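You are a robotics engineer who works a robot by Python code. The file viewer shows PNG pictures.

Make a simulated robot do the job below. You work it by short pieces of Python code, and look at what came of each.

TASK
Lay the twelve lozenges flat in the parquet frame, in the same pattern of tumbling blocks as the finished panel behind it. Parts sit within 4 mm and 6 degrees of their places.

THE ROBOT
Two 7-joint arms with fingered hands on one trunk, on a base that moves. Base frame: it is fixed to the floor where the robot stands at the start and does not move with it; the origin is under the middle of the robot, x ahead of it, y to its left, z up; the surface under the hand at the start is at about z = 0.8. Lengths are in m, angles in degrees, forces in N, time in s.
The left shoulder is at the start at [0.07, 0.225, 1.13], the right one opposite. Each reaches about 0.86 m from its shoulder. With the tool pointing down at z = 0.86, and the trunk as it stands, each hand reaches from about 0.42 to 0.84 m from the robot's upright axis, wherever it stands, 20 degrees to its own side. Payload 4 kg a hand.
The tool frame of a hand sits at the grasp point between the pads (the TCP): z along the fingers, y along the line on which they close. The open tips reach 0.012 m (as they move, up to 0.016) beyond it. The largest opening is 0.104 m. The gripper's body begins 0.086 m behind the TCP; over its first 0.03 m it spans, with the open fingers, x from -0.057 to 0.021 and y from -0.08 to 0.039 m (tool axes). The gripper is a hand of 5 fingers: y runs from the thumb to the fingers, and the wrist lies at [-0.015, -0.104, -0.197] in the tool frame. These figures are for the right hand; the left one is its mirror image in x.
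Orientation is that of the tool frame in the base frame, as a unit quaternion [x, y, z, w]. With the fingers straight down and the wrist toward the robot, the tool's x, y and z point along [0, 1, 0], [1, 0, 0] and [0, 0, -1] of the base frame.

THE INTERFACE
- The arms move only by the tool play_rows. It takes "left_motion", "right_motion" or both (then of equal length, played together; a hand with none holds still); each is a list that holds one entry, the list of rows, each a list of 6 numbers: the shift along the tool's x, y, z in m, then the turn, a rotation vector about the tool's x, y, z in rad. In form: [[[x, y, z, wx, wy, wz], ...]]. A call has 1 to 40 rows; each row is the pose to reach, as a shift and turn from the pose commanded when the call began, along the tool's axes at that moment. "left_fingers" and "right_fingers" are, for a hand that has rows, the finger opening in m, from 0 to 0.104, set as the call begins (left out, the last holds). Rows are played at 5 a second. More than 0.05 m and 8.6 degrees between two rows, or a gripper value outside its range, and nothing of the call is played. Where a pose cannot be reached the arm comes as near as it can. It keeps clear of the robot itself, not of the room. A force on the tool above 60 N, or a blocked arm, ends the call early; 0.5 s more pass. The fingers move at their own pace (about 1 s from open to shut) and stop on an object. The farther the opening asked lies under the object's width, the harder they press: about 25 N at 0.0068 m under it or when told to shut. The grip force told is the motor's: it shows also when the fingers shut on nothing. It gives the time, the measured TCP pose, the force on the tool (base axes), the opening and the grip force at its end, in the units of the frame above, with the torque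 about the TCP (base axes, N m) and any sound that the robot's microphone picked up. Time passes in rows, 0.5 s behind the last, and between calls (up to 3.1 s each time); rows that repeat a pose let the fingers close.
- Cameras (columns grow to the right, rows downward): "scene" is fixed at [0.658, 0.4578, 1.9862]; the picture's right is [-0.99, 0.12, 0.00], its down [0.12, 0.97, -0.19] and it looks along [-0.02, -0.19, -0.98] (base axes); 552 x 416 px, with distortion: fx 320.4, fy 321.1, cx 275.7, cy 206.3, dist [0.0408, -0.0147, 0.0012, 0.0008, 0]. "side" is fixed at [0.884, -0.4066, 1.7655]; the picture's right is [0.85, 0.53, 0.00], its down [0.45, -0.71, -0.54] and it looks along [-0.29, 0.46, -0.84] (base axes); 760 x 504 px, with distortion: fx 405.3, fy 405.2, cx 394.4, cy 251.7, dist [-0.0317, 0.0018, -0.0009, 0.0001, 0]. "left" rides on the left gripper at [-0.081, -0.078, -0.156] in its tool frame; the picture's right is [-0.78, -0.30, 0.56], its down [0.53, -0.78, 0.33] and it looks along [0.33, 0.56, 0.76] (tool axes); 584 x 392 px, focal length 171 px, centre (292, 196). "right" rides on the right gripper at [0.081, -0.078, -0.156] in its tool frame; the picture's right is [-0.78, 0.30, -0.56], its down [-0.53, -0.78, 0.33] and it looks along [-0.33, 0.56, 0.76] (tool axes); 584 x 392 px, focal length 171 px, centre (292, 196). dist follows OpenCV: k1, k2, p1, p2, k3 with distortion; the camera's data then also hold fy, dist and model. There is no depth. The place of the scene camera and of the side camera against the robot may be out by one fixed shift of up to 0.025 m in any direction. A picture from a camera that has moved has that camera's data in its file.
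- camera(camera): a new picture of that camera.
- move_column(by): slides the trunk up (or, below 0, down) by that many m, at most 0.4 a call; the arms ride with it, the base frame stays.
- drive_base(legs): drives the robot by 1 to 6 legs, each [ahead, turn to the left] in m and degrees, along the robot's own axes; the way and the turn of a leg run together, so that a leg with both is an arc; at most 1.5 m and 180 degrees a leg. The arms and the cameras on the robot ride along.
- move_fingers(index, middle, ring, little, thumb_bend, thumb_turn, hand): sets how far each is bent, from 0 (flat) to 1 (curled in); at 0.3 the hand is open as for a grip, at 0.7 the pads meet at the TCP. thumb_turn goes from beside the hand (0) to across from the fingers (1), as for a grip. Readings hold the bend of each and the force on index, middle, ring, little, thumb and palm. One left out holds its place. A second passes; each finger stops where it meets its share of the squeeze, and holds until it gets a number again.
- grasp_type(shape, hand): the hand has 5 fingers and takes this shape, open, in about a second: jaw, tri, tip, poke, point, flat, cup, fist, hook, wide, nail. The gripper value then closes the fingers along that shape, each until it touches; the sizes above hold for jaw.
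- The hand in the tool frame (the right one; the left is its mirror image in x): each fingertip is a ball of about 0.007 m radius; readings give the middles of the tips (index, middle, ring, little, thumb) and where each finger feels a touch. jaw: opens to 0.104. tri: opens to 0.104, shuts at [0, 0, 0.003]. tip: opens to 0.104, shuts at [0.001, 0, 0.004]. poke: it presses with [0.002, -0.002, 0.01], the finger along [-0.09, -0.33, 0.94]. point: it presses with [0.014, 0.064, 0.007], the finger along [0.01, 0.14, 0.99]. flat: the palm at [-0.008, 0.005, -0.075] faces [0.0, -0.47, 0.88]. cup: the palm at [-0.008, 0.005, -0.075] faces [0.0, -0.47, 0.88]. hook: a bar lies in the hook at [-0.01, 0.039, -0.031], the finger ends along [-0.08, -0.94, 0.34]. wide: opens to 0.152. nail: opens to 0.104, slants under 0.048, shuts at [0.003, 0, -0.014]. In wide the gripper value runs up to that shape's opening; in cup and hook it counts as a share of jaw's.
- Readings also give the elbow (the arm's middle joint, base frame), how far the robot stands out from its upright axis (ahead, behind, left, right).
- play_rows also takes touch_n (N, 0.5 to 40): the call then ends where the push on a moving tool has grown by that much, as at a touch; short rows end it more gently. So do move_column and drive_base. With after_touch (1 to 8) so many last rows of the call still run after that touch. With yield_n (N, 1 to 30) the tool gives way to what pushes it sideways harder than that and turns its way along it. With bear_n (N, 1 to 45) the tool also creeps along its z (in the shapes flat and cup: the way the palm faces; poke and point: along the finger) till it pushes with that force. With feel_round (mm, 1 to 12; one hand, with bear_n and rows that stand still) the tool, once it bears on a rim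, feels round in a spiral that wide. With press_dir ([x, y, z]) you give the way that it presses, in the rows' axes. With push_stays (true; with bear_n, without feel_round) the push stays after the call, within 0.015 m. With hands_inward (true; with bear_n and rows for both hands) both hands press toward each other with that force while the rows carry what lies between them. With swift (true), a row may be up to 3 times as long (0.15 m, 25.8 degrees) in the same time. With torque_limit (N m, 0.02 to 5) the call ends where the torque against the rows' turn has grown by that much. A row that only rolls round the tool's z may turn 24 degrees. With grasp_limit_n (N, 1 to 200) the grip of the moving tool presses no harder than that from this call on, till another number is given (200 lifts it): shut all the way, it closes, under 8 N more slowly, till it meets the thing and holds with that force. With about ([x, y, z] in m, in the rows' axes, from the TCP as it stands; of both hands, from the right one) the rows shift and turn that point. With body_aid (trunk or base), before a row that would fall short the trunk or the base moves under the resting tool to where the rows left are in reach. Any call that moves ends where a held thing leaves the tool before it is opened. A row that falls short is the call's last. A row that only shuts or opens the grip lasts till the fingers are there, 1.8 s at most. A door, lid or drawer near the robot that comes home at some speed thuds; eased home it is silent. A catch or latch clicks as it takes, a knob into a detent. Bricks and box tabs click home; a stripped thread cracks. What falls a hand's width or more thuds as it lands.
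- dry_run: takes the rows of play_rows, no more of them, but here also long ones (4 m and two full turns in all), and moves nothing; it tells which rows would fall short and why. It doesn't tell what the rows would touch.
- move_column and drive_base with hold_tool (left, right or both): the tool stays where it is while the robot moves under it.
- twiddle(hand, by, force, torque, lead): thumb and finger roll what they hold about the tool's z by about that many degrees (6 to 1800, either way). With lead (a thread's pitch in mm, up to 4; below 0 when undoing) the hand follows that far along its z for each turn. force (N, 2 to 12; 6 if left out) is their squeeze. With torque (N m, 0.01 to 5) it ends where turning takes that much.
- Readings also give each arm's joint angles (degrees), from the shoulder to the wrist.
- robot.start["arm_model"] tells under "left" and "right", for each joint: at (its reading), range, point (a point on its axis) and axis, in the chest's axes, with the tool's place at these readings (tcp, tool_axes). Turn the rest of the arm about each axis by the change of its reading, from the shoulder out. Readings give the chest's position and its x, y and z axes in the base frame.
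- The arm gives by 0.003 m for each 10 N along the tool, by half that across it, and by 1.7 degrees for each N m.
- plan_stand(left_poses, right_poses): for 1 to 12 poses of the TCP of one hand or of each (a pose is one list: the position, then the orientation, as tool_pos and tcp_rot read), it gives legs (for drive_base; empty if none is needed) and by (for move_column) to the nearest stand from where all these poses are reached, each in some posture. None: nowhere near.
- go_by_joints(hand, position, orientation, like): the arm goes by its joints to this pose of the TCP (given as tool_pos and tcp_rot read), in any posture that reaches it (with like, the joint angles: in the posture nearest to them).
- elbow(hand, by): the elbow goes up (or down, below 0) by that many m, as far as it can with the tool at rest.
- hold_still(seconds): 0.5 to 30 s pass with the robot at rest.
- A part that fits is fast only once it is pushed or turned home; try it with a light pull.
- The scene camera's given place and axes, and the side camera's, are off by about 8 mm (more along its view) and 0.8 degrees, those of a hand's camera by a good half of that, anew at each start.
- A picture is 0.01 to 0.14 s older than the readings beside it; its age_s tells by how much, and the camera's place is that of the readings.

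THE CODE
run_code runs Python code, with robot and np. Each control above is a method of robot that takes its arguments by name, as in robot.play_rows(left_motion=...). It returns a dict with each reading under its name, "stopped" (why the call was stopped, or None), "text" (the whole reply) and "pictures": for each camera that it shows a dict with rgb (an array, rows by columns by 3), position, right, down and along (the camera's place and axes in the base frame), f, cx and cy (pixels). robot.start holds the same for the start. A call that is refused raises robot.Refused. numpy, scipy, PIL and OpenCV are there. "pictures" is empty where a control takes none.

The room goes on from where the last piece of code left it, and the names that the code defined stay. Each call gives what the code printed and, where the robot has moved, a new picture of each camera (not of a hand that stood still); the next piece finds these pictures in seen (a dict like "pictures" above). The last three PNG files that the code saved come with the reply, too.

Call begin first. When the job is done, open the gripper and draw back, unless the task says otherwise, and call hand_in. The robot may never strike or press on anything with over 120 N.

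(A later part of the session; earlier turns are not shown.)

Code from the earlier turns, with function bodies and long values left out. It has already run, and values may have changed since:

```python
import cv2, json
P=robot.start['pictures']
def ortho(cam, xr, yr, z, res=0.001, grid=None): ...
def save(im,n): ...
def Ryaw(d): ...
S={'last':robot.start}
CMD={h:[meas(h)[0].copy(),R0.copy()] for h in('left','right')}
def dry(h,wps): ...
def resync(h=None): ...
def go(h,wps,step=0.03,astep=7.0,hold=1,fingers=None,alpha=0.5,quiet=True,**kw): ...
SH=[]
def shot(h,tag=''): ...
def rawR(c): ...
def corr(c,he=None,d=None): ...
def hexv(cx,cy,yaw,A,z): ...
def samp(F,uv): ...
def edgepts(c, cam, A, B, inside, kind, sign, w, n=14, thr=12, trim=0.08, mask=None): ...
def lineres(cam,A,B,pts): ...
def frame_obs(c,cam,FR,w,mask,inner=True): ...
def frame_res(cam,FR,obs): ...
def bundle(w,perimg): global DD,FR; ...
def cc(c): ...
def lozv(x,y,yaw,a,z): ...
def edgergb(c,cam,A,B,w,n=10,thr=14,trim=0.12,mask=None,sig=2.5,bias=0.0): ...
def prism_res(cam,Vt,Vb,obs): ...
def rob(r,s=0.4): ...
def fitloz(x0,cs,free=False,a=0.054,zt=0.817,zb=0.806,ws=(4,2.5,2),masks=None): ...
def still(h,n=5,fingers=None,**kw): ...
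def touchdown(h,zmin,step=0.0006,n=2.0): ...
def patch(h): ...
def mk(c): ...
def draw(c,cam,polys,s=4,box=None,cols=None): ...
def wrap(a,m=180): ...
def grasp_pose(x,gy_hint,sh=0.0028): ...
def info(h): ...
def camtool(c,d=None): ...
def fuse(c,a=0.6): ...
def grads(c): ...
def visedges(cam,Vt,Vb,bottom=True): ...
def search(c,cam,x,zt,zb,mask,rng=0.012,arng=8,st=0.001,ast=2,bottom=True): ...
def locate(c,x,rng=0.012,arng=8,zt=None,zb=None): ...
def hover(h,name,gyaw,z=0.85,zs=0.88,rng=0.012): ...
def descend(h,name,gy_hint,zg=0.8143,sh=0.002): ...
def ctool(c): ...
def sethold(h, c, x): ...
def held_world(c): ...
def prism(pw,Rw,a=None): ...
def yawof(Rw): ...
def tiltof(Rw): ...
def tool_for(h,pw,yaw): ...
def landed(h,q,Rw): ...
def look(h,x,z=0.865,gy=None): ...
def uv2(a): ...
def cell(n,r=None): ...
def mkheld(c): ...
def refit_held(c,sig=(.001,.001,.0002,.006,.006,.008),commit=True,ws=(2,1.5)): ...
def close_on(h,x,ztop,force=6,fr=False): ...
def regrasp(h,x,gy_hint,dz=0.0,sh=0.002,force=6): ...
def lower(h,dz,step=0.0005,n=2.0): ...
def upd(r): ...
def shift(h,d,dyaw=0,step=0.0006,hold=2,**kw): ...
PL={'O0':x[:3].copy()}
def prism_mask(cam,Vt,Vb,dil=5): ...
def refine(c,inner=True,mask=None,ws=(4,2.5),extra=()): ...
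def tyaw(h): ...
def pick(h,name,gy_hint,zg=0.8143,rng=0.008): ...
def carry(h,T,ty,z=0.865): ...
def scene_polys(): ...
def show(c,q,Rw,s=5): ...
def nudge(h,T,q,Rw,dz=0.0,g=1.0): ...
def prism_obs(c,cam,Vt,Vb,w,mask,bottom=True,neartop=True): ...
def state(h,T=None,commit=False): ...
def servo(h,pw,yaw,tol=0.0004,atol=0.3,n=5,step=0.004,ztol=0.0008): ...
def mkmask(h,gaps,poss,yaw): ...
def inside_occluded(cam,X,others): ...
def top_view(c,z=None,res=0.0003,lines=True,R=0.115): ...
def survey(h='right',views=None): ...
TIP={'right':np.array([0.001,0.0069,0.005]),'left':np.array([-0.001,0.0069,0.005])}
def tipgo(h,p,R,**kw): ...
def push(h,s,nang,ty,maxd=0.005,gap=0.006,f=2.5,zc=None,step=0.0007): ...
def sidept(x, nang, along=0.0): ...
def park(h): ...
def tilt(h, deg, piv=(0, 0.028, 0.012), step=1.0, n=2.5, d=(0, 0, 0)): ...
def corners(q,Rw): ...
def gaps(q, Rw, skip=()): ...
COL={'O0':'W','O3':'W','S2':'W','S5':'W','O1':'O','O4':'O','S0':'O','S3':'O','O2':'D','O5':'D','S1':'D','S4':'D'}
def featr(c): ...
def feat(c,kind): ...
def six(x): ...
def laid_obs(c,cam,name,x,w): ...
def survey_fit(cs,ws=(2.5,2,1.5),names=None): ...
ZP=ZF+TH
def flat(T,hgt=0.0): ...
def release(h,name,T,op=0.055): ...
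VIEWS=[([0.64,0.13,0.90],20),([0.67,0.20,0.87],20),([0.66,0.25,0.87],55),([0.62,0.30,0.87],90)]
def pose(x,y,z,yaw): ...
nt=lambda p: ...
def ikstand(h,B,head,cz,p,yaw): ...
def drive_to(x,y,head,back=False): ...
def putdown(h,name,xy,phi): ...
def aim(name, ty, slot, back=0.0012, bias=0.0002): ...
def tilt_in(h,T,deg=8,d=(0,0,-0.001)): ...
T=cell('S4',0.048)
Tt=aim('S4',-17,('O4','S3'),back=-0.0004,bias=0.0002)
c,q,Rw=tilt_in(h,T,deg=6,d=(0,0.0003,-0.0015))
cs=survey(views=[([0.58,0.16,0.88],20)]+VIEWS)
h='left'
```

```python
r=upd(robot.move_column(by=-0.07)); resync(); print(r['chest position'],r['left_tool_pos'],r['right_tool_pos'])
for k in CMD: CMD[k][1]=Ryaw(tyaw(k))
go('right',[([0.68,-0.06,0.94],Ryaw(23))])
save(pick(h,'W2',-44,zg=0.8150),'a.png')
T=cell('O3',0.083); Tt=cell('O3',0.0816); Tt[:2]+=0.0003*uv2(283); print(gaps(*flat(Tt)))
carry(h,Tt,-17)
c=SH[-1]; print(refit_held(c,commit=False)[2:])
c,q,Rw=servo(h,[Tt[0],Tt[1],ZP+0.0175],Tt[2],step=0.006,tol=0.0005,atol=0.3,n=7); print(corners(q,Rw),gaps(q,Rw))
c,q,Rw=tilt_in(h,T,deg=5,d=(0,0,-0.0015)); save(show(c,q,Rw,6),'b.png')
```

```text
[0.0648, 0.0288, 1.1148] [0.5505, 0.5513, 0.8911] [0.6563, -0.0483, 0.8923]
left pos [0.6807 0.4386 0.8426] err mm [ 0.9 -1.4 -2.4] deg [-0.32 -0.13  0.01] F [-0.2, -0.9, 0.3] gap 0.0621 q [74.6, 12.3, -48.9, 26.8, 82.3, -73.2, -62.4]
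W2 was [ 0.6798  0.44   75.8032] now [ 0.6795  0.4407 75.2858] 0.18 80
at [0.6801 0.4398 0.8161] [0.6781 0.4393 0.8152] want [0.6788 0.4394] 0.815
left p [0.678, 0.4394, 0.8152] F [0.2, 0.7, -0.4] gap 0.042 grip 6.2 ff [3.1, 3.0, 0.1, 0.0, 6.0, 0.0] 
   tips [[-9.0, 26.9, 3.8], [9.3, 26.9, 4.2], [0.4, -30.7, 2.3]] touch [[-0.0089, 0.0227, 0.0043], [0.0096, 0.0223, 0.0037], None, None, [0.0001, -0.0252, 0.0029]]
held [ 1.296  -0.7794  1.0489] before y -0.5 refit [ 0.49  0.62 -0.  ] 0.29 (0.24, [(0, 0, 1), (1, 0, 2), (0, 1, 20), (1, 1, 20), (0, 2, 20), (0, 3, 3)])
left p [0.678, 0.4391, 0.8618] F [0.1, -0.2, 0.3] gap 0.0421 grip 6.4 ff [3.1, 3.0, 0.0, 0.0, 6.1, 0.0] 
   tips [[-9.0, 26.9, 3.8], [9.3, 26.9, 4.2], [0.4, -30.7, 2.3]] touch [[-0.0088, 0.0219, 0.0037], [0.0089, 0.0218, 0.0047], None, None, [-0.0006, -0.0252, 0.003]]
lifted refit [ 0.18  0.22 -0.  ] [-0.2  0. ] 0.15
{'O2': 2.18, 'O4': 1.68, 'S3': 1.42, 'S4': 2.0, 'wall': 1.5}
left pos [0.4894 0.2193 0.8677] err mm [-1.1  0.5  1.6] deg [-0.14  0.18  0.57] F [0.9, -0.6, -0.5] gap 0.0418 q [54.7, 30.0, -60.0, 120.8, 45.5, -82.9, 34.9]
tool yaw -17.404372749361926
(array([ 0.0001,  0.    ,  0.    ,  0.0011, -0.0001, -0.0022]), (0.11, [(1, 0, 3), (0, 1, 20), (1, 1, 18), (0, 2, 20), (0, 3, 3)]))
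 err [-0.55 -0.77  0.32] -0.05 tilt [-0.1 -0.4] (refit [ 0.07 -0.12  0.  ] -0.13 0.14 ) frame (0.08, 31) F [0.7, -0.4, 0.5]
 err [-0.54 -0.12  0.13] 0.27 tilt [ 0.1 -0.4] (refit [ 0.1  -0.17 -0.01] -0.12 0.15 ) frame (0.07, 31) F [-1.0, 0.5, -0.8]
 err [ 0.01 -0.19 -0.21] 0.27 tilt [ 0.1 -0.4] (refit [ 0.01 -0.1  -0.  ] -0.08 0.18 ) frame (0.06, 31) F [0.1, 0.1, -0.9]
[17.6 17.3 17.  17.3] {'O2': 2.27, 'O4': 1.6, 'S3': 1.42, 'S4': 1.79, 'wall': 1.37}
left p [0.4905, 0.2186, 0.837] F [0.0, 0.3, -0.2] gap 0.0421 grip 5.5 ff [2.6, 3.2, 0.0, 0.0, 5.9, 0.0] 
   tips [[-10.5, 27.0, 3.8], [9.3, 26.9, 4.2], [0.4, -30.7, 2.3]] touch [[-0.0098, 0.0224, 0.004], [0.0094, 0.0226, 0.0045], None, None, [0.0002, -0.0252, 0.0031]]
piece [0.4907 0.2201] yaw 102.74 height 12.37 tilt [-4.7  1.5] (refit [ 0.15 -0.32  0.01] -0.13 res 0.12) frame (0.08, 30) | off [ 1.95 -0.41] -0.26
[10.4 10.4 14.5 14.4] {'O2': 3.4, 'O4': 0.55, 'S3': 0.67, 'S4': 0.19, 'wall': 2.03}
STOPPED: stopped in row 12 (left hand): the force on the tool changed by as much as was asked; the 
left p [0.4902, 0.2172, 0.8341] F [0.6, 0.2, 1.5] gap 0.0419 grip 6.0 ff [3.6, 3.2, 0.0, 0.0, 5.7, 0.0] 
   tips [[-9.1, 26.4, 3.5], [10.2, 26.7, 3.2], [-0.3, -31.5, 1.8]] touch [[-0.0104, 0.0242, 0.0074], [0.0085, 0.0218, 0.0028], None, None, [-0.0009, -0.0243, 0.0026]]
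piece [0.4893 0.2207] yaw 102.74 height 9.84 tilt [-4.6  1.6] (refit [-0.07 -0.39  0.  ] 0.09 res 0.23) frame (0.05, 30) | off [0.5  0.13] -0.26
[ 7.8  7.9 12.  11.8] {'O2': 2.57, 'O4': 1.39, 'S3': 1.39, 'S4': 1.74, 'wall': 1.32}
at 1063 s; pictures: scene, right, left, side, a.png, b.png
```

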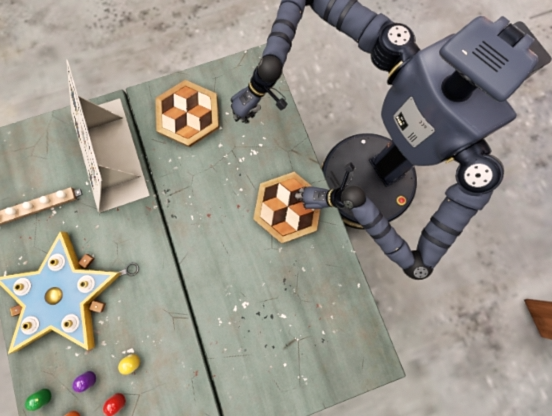

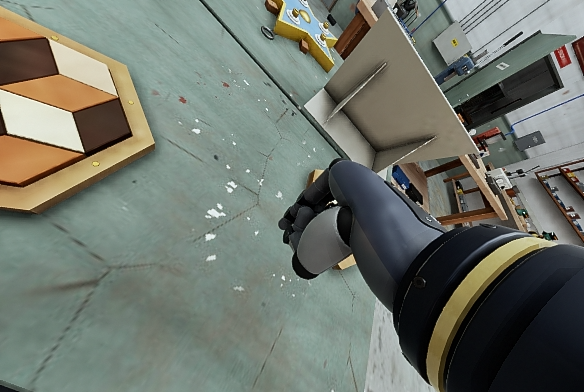

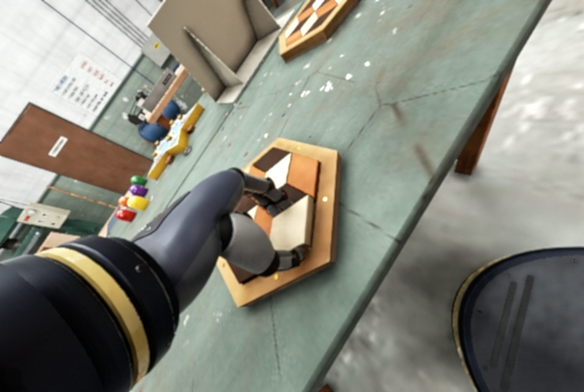

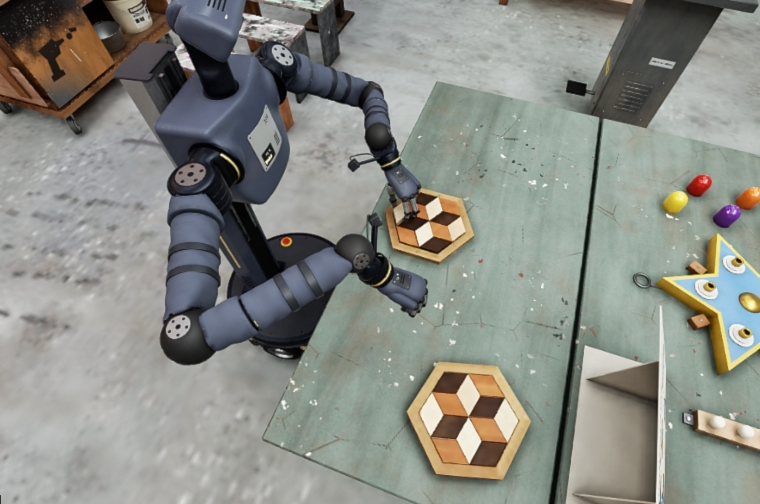

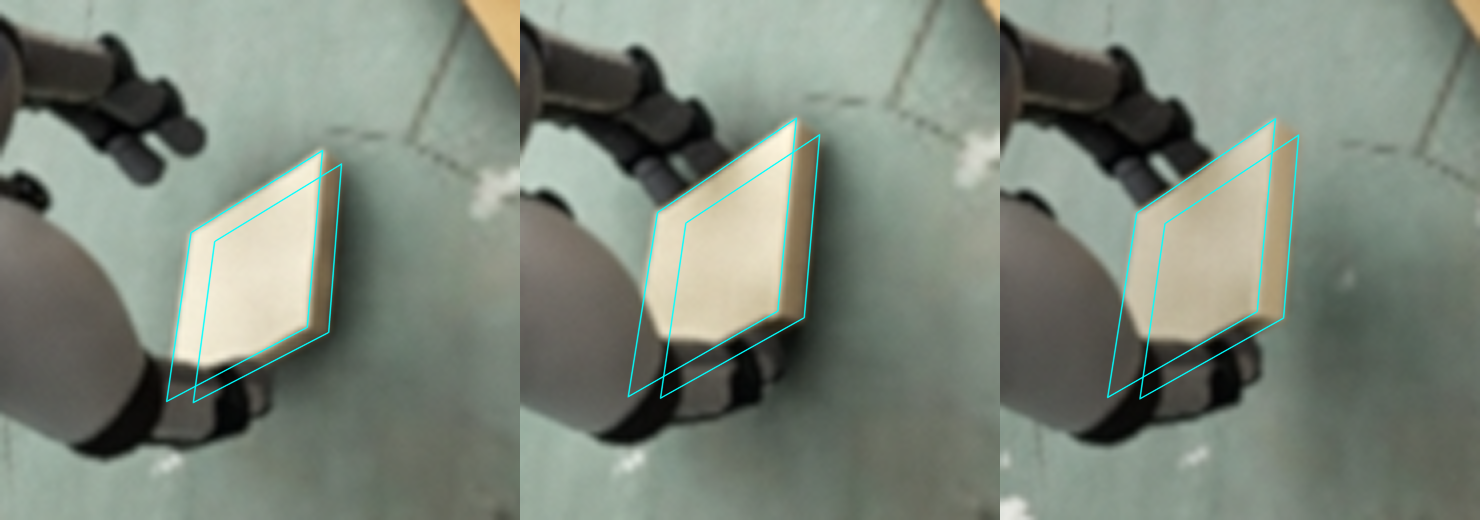

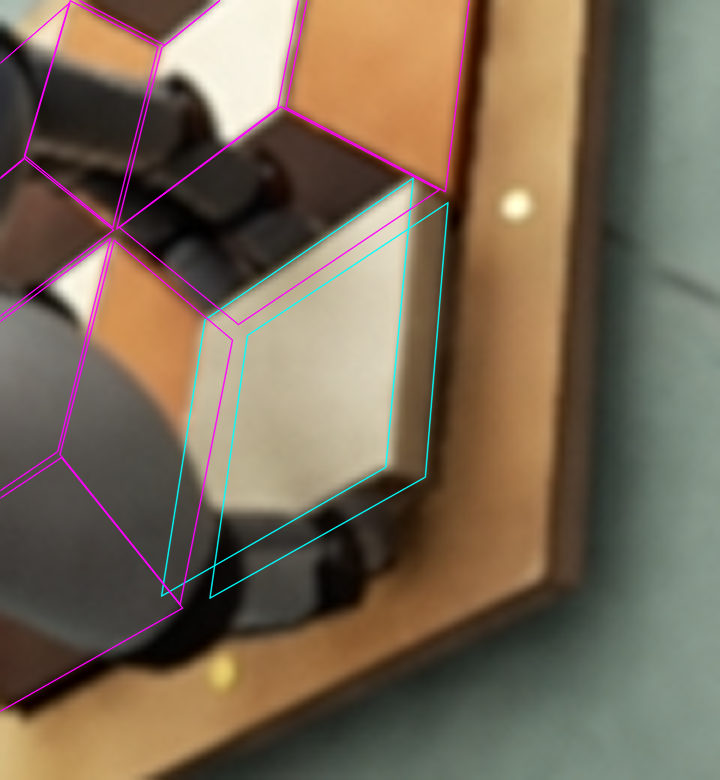

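```python
shift(h,[0,0,0.0004]); save(release(h,'O3',T),'a.png'); cL1=SH[-1]
park('left')
cs=survey(views=[([0.58,0.16,0.88],20)]+VIEWS)
save(np.hstack([top_view(cs[0],lines=False),top_view(cs[4],lines=False)]),'b.png')
```

```text
left p [0.4895, 0.2191, 0.8351] F [0.1, 0.7, 0.5] gap 0.0555 grip 0.1 ff [0.0, 0.0, 0.0, 0.0, 0.1, 0.0] 
   tips [[-9.4, 35.0, 4.5], [7.9, 34.3, 3.8], [-0.2, -36.1, 3.2]] touch None
(0.05, 68) (0.03, 64) (0.05, 43) (0.05, 46) (0.03, 43) 
O0 radial -0.02 tang  0.31 yaw  0.40 res 0.21 359  corner heights [-1.1  0.7  0.8 -1. ]
O5 radial -0.34 tang -0.06 yaw  0.08 res 0.07 144  corner heights [-0.6 -0.9 -1.  -0.7]
O2 radial -0.33 tang  0.08 yaw  0.00 res 0.05 122  corner heights [-0.2 -0.3 -0.4 -0.4]
O1 radial  0.61 tang -1.51 yaw -0.07 res 0.15 332  corner heights [ 2.   0.5 -2.5 -1. ]
O4 radial -0.28 tang  0.27 yaw -0.43 res 0.25 290  corner heights [-0.2  1.2 -0.5 -1.9]
S0 radial  1.78 tang  1.12 yaw  0.17 res 0.17 331  corner heights [-3.5 -3.5  1.7  1.8]
S1 radial  0.59 tang -1.00 yaw  0.51 res nan 0  corner heights [0. 0. 0. 0.]
S5 radial -0.28 tang  1.48 yaw  0.22 res 0.10 397  corner heights [ 0.1 -0.1 -0.2  0.1]
S2 radial  0.62 tang -1.07 yaw  0.35 res 0.17 400  corner heights [-0.3  1.   0.8 -0.5]
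S3 radial  0.37 tang -1.11 yaw  0.56 res 0.18 294  corner heights [-0.9 -0.2 -0.5 -1.2]
S4 radial -1.13 tang  1.96 yaw -0.01 res nan 0  corner heights [0. 0. 0. 0.]
O3 radial -3.00 tang  0.15 yaw  0.42 res 0.12 202  corner heights [ 0.3 -0.2  0.1  0.5]
at 1080 s; pictures: scene, right, left, side, a.png, b.png
```

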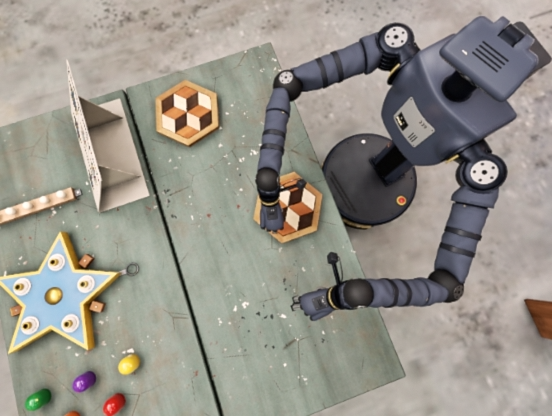

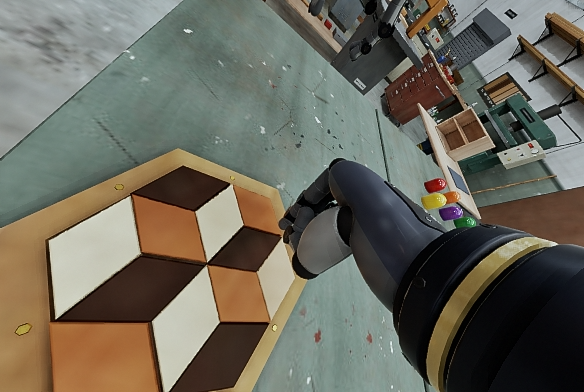

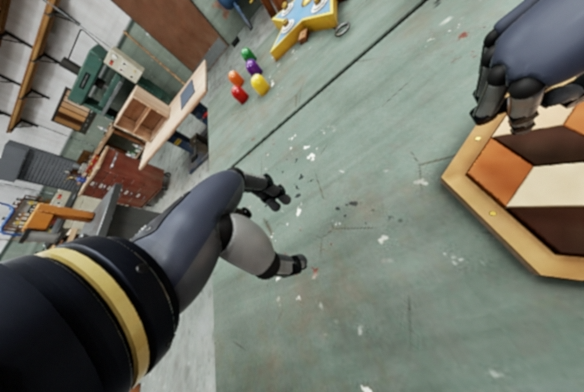

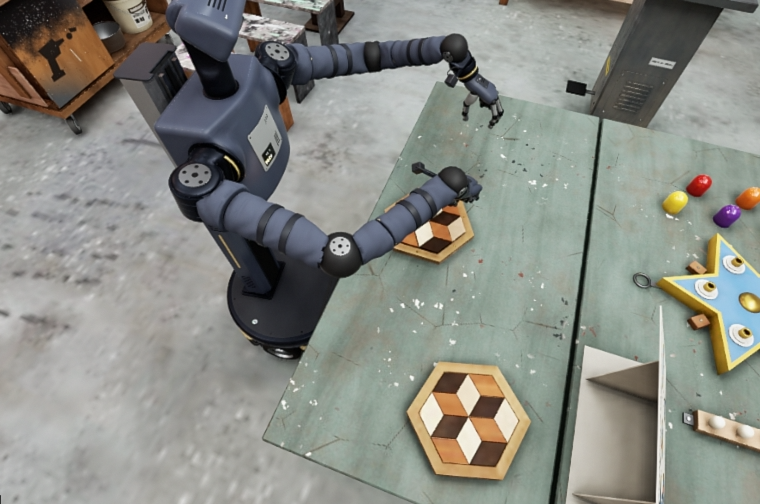

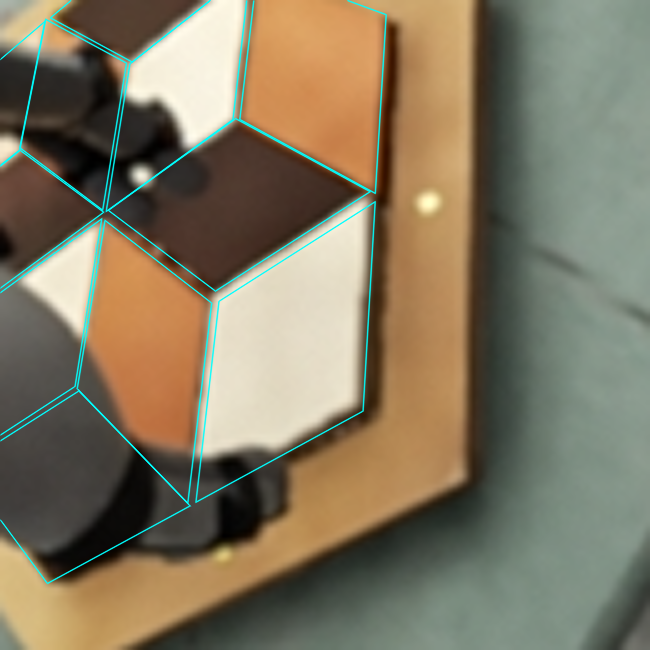

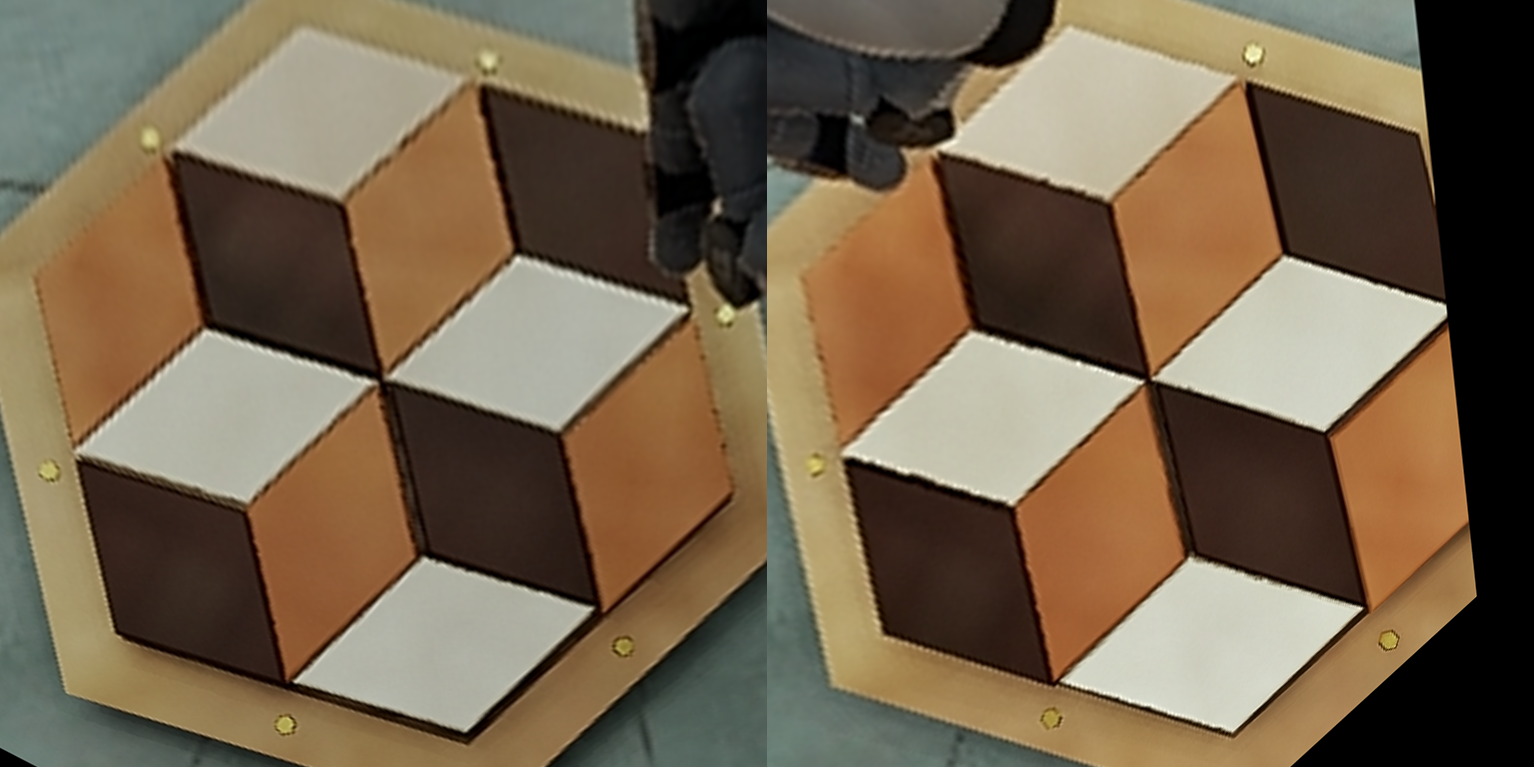

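```python
go('right',[([0.64,0.2,0.90],Ryaw(50)),([0.65,0.08,0.87],Ryaw(50))],hold=2); cR=shot('right'); refine(cR,inner=False)
go('right',[([0.72,0.06,0.87],Ryaw(75))],hold=2); cR2=shot('right'); refine(cR2,inner=False)
wp=[([0.72,-0.1,0.92],Ryaw(20)),([0.80,-0.22,0.92],Ryaw(5))]
print(dry('right',wp)['text'][:150]); go('right',wp,hold=2,quiet=False); cP=shot('right')
go('right',[([0.66,-0.08,0.96],Ryaw(23))])
go('left',[([0.62,0.44,0.87],Ryaw(-25))],hold=2); cLft=shot('left'); refine(cLft,inner=False)
print(cR['position'],cR2['position'],cLft['position'],cR['q'],cR2['q'],cLft['q'])
a=top_view(cR,lines=False); a2=top_view(cR2,lines=False); b=top_view(cLft,lines=False)
g=lambda im: cv2.cvtColor(im,cv2.COLOR_RGB2GRAY).astype(float)
ga,gb=g(a),g(b); ga*=gb[300:460,300:460].mean()/ga[300:460,300:460].mean()
ov=np.clip(np.stack([ga,gb,gb],-1),0,255).astype(np.uint8)
save(np.hstack([a,b]),'a.png'); save(np.hstack([ov,a2]),'b.png')
save(ortho(cc(cP),(0.78,1.07),(-0.33,-0.04),0.8241,0.0003,0.05),'c.png')
```

```text
every row is in reach
right fingertips at the last pose, as now bent (base frame): [[0.799, -0.219, 0.917], [0.797, -0.23, 0.966], [0.794, -0.246, 0.9
right pos [ 0.8014 -0.2213  0.92  ] err mm [ 1.4 -1.3  0. ] deg [ 0.15  0.17 -0.03] F [-0.3, 0.8, -0.5] gap 0.0 q [88.2, 74.6, -87.6, 86.7, 69.6, -58.9, 34.6]
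[0.5403 0.0703 1.0265] [0.6227 0.007  1.0255] [0.5156 0.3986 1.0262] (0.04, 51) (0.04, 33) (0.05, 48)
at 1092 s; pictures: scene, right, left, side, a.png, b.png, c.png
```

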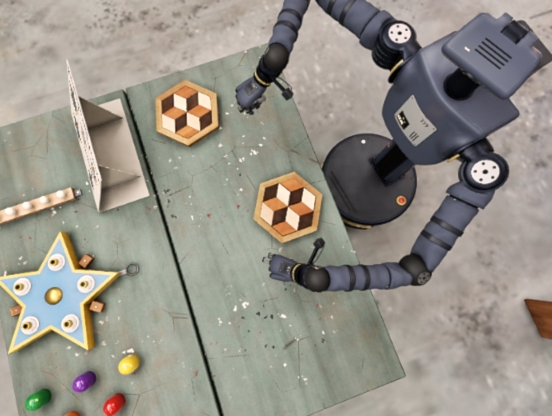

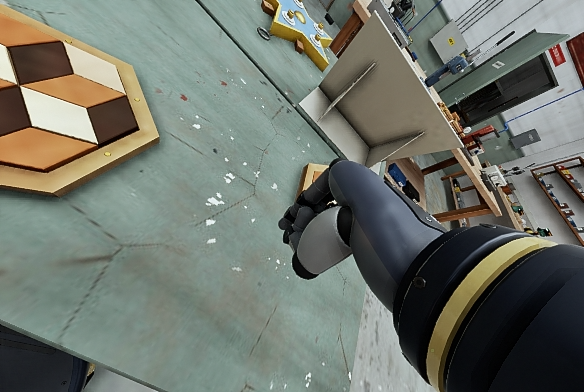

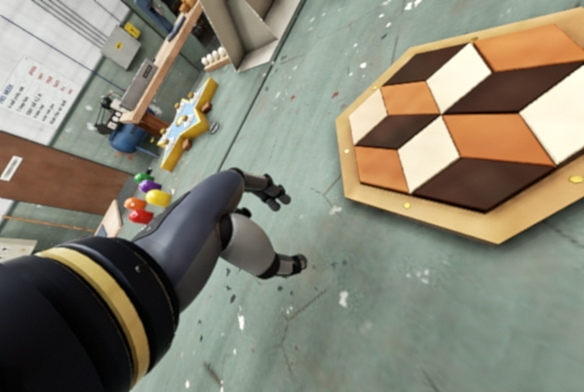

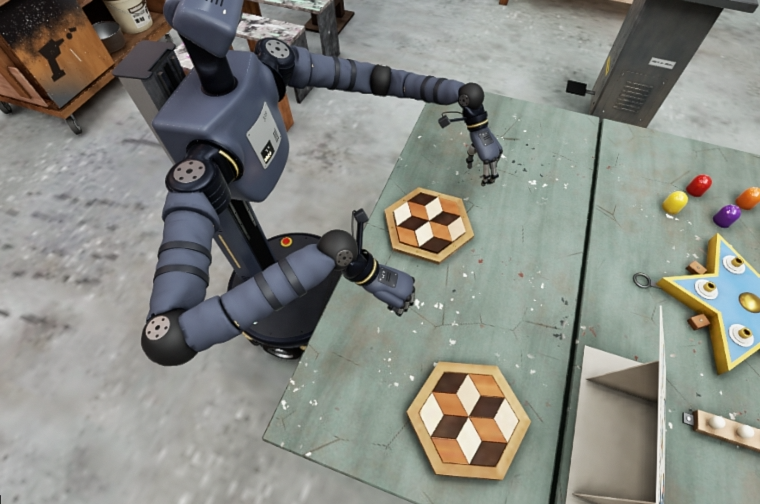

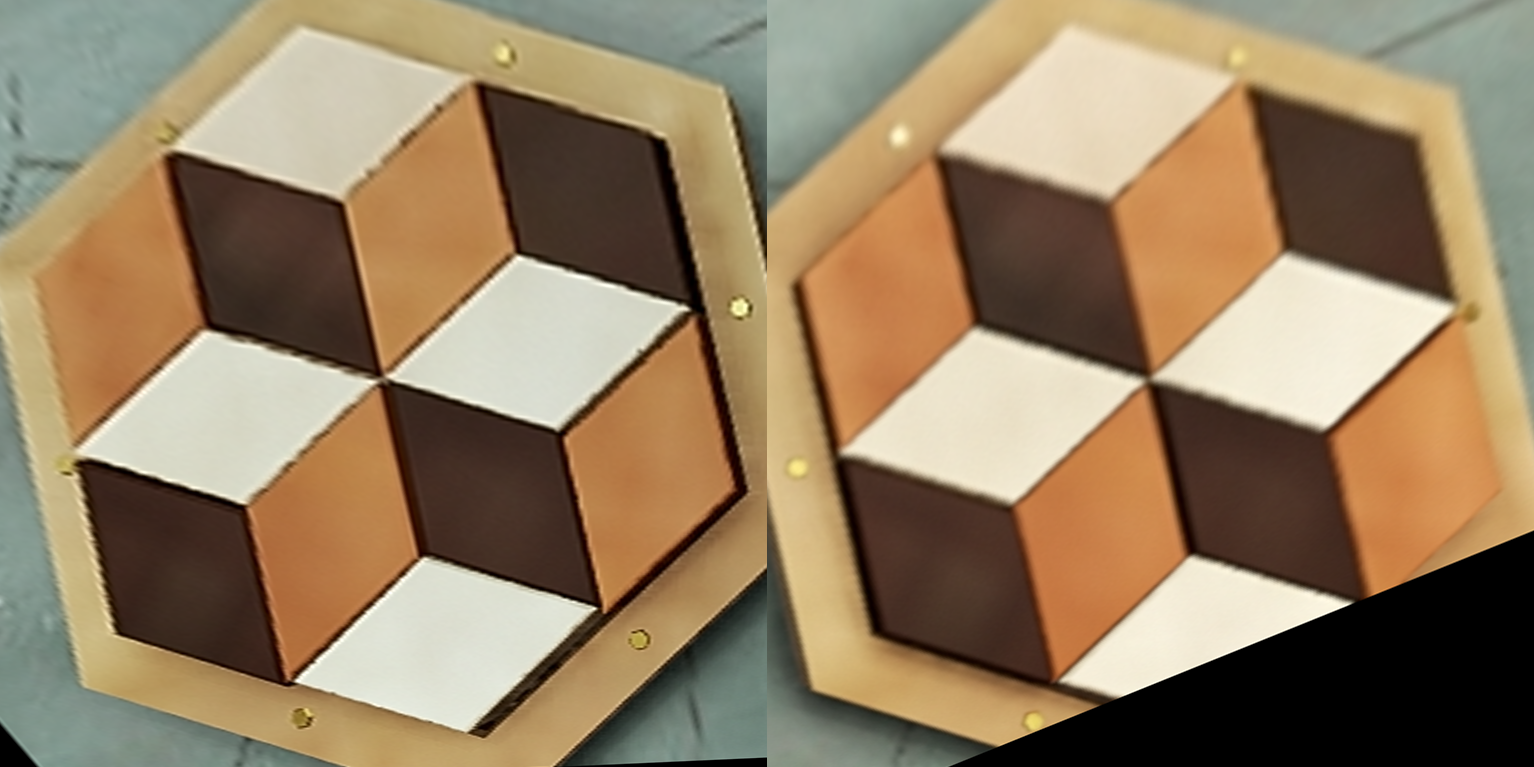

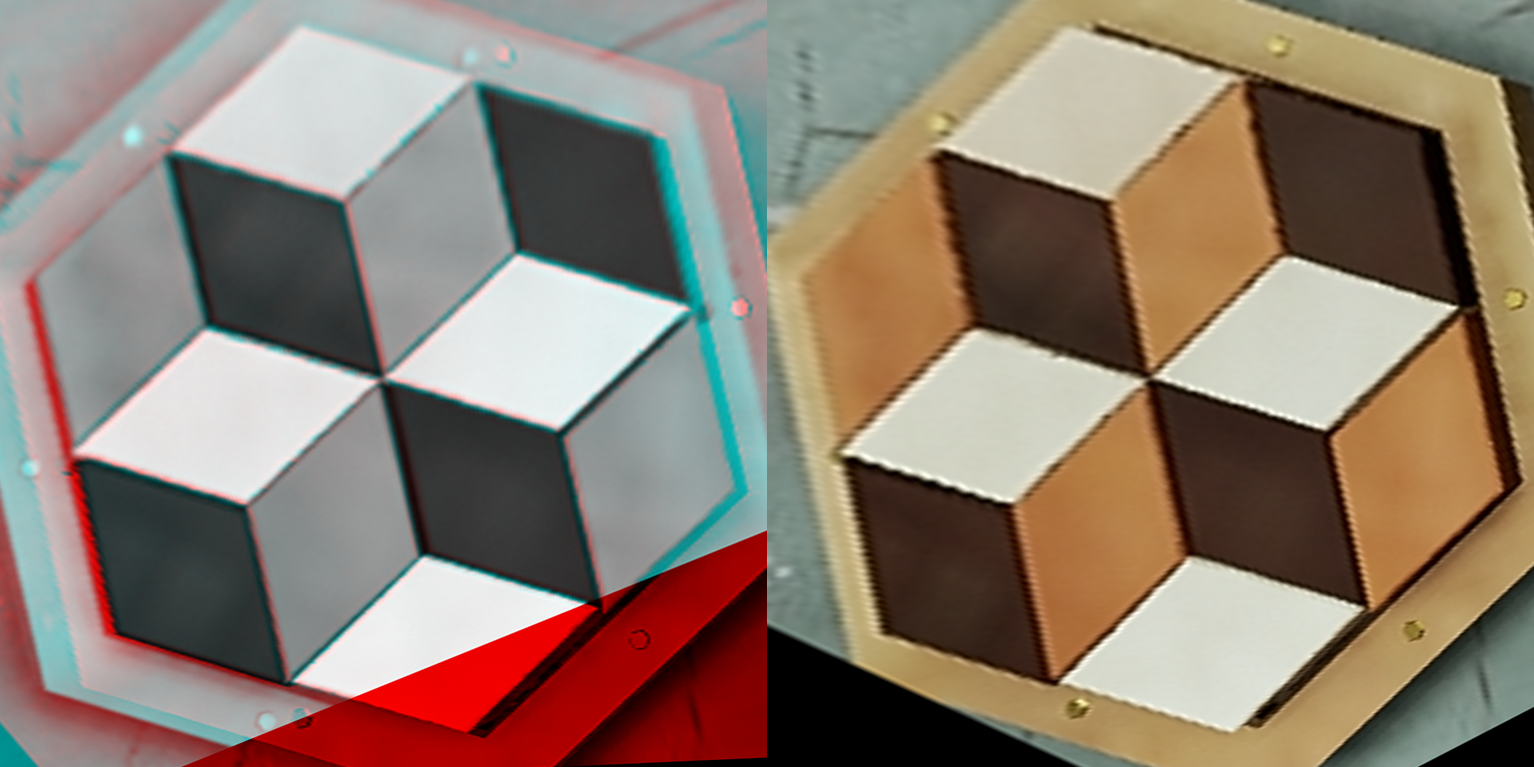

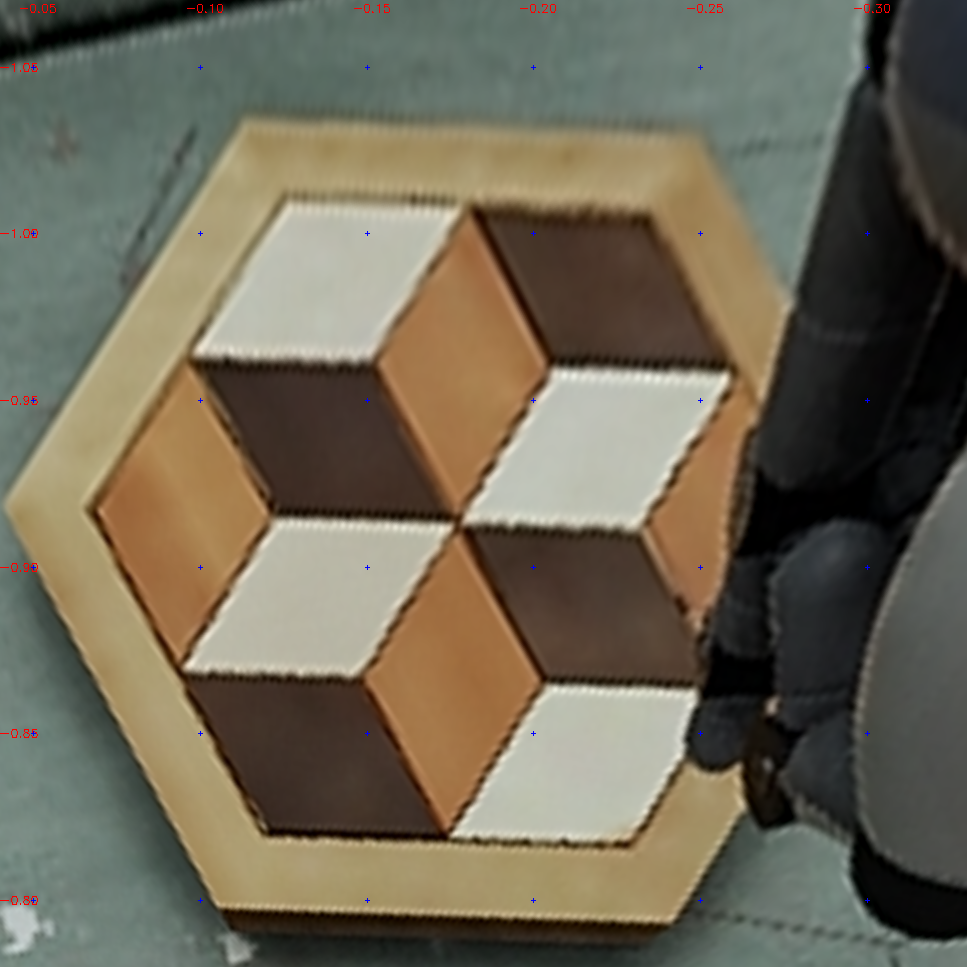

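```python
go('left',[([0.62,0.45,0.93],Ryaw(-15)),([0.50,0.56,1.0],Ryaw(20))])
go('right',[([0.64,-0.12,1.0],Ryaw(23))])
for k in('left','right'):
    upd(robot.grasp_type(shape='jaw',hand=k)); still(k,4,0.104)
r=upd(robot.move_column(by=0.06)); r=upd(robot.hold_still(seconds=2))
print(r['left_tool_pos'],r['right_tool_pos'],r['left_finger_gap'],r['right_finger_gap'])
s1=robot.camera(camera='side')['pictures']['side']['rgb']; s0=P['side']['rgb']
save(np.hstack([cv2.resize(s[100:500,340:760],None,fx=2,fy=2,interpolation=cv2.INTER_CUBIC) for s in(s0,s1)]),'a.png')
for n in sorted(PL):
    T=cell(n); print(n,COL[n],'off mm %.1f'%(np.linalg.norm(PL[n][:2]-T[:2])*1000),'deg %.1f'%wrap(PL[n][2]-T[2]))
```

```text
[0.4997, 0.5591, 1.0588] [0.6374, -0.1202, 1.0591] 0.0983 0.0989
O0 W off mm 1.0 deg 0.4
O1 O off mm 2.2 deg -0.1
O2 D off mm 0.7 deg 0.0
O3 W off mm 2.0 deg 0.4
O4 O off mm 0.8 deg -0.4
O5 D off mm 0.7 deg 0.1
S0 O off mm 2.4 deg 0.2
S1 D off mm 1.3 deg 0.5
S2 W off mm 1.4 deg 0.4
S3 O off mm 1.3 deg 0.6
S4 D off mm 2.1 deg -0.0
S5 W off mm 1.5 deg 0.2
at 1102 s; pictures: scene, right, left, side, a.png
```

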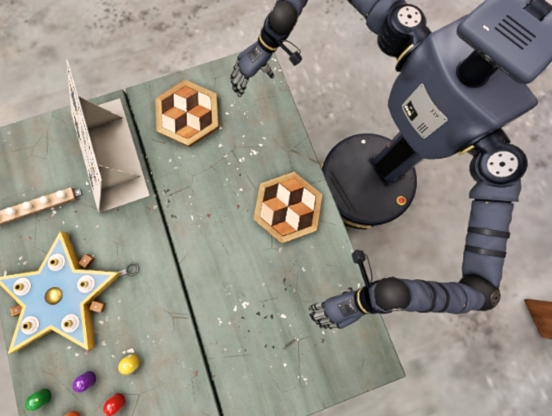

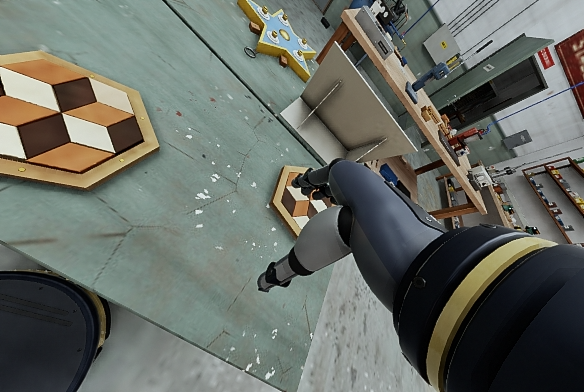

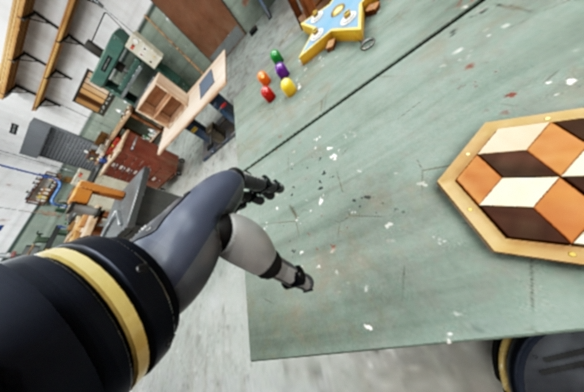

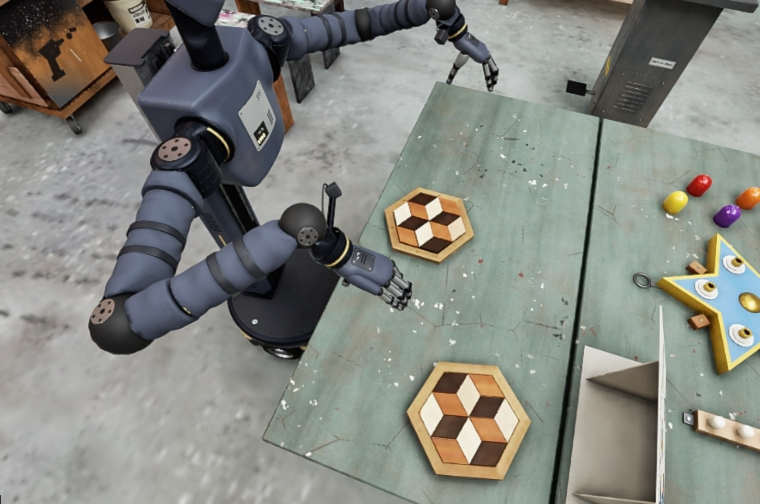

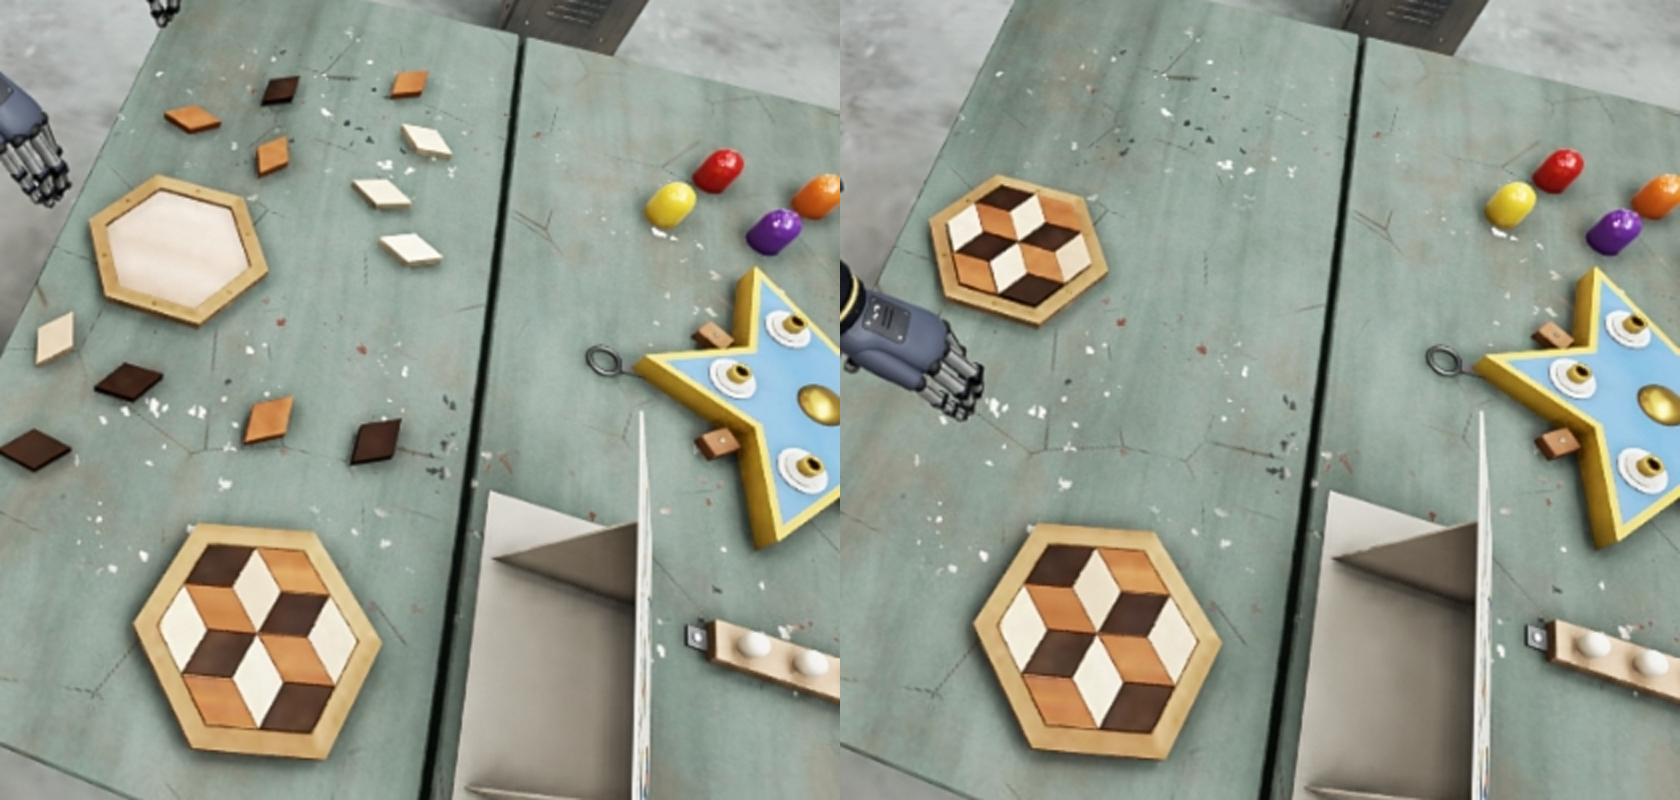

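Request:
hand_in()

```text
Handed in.
```

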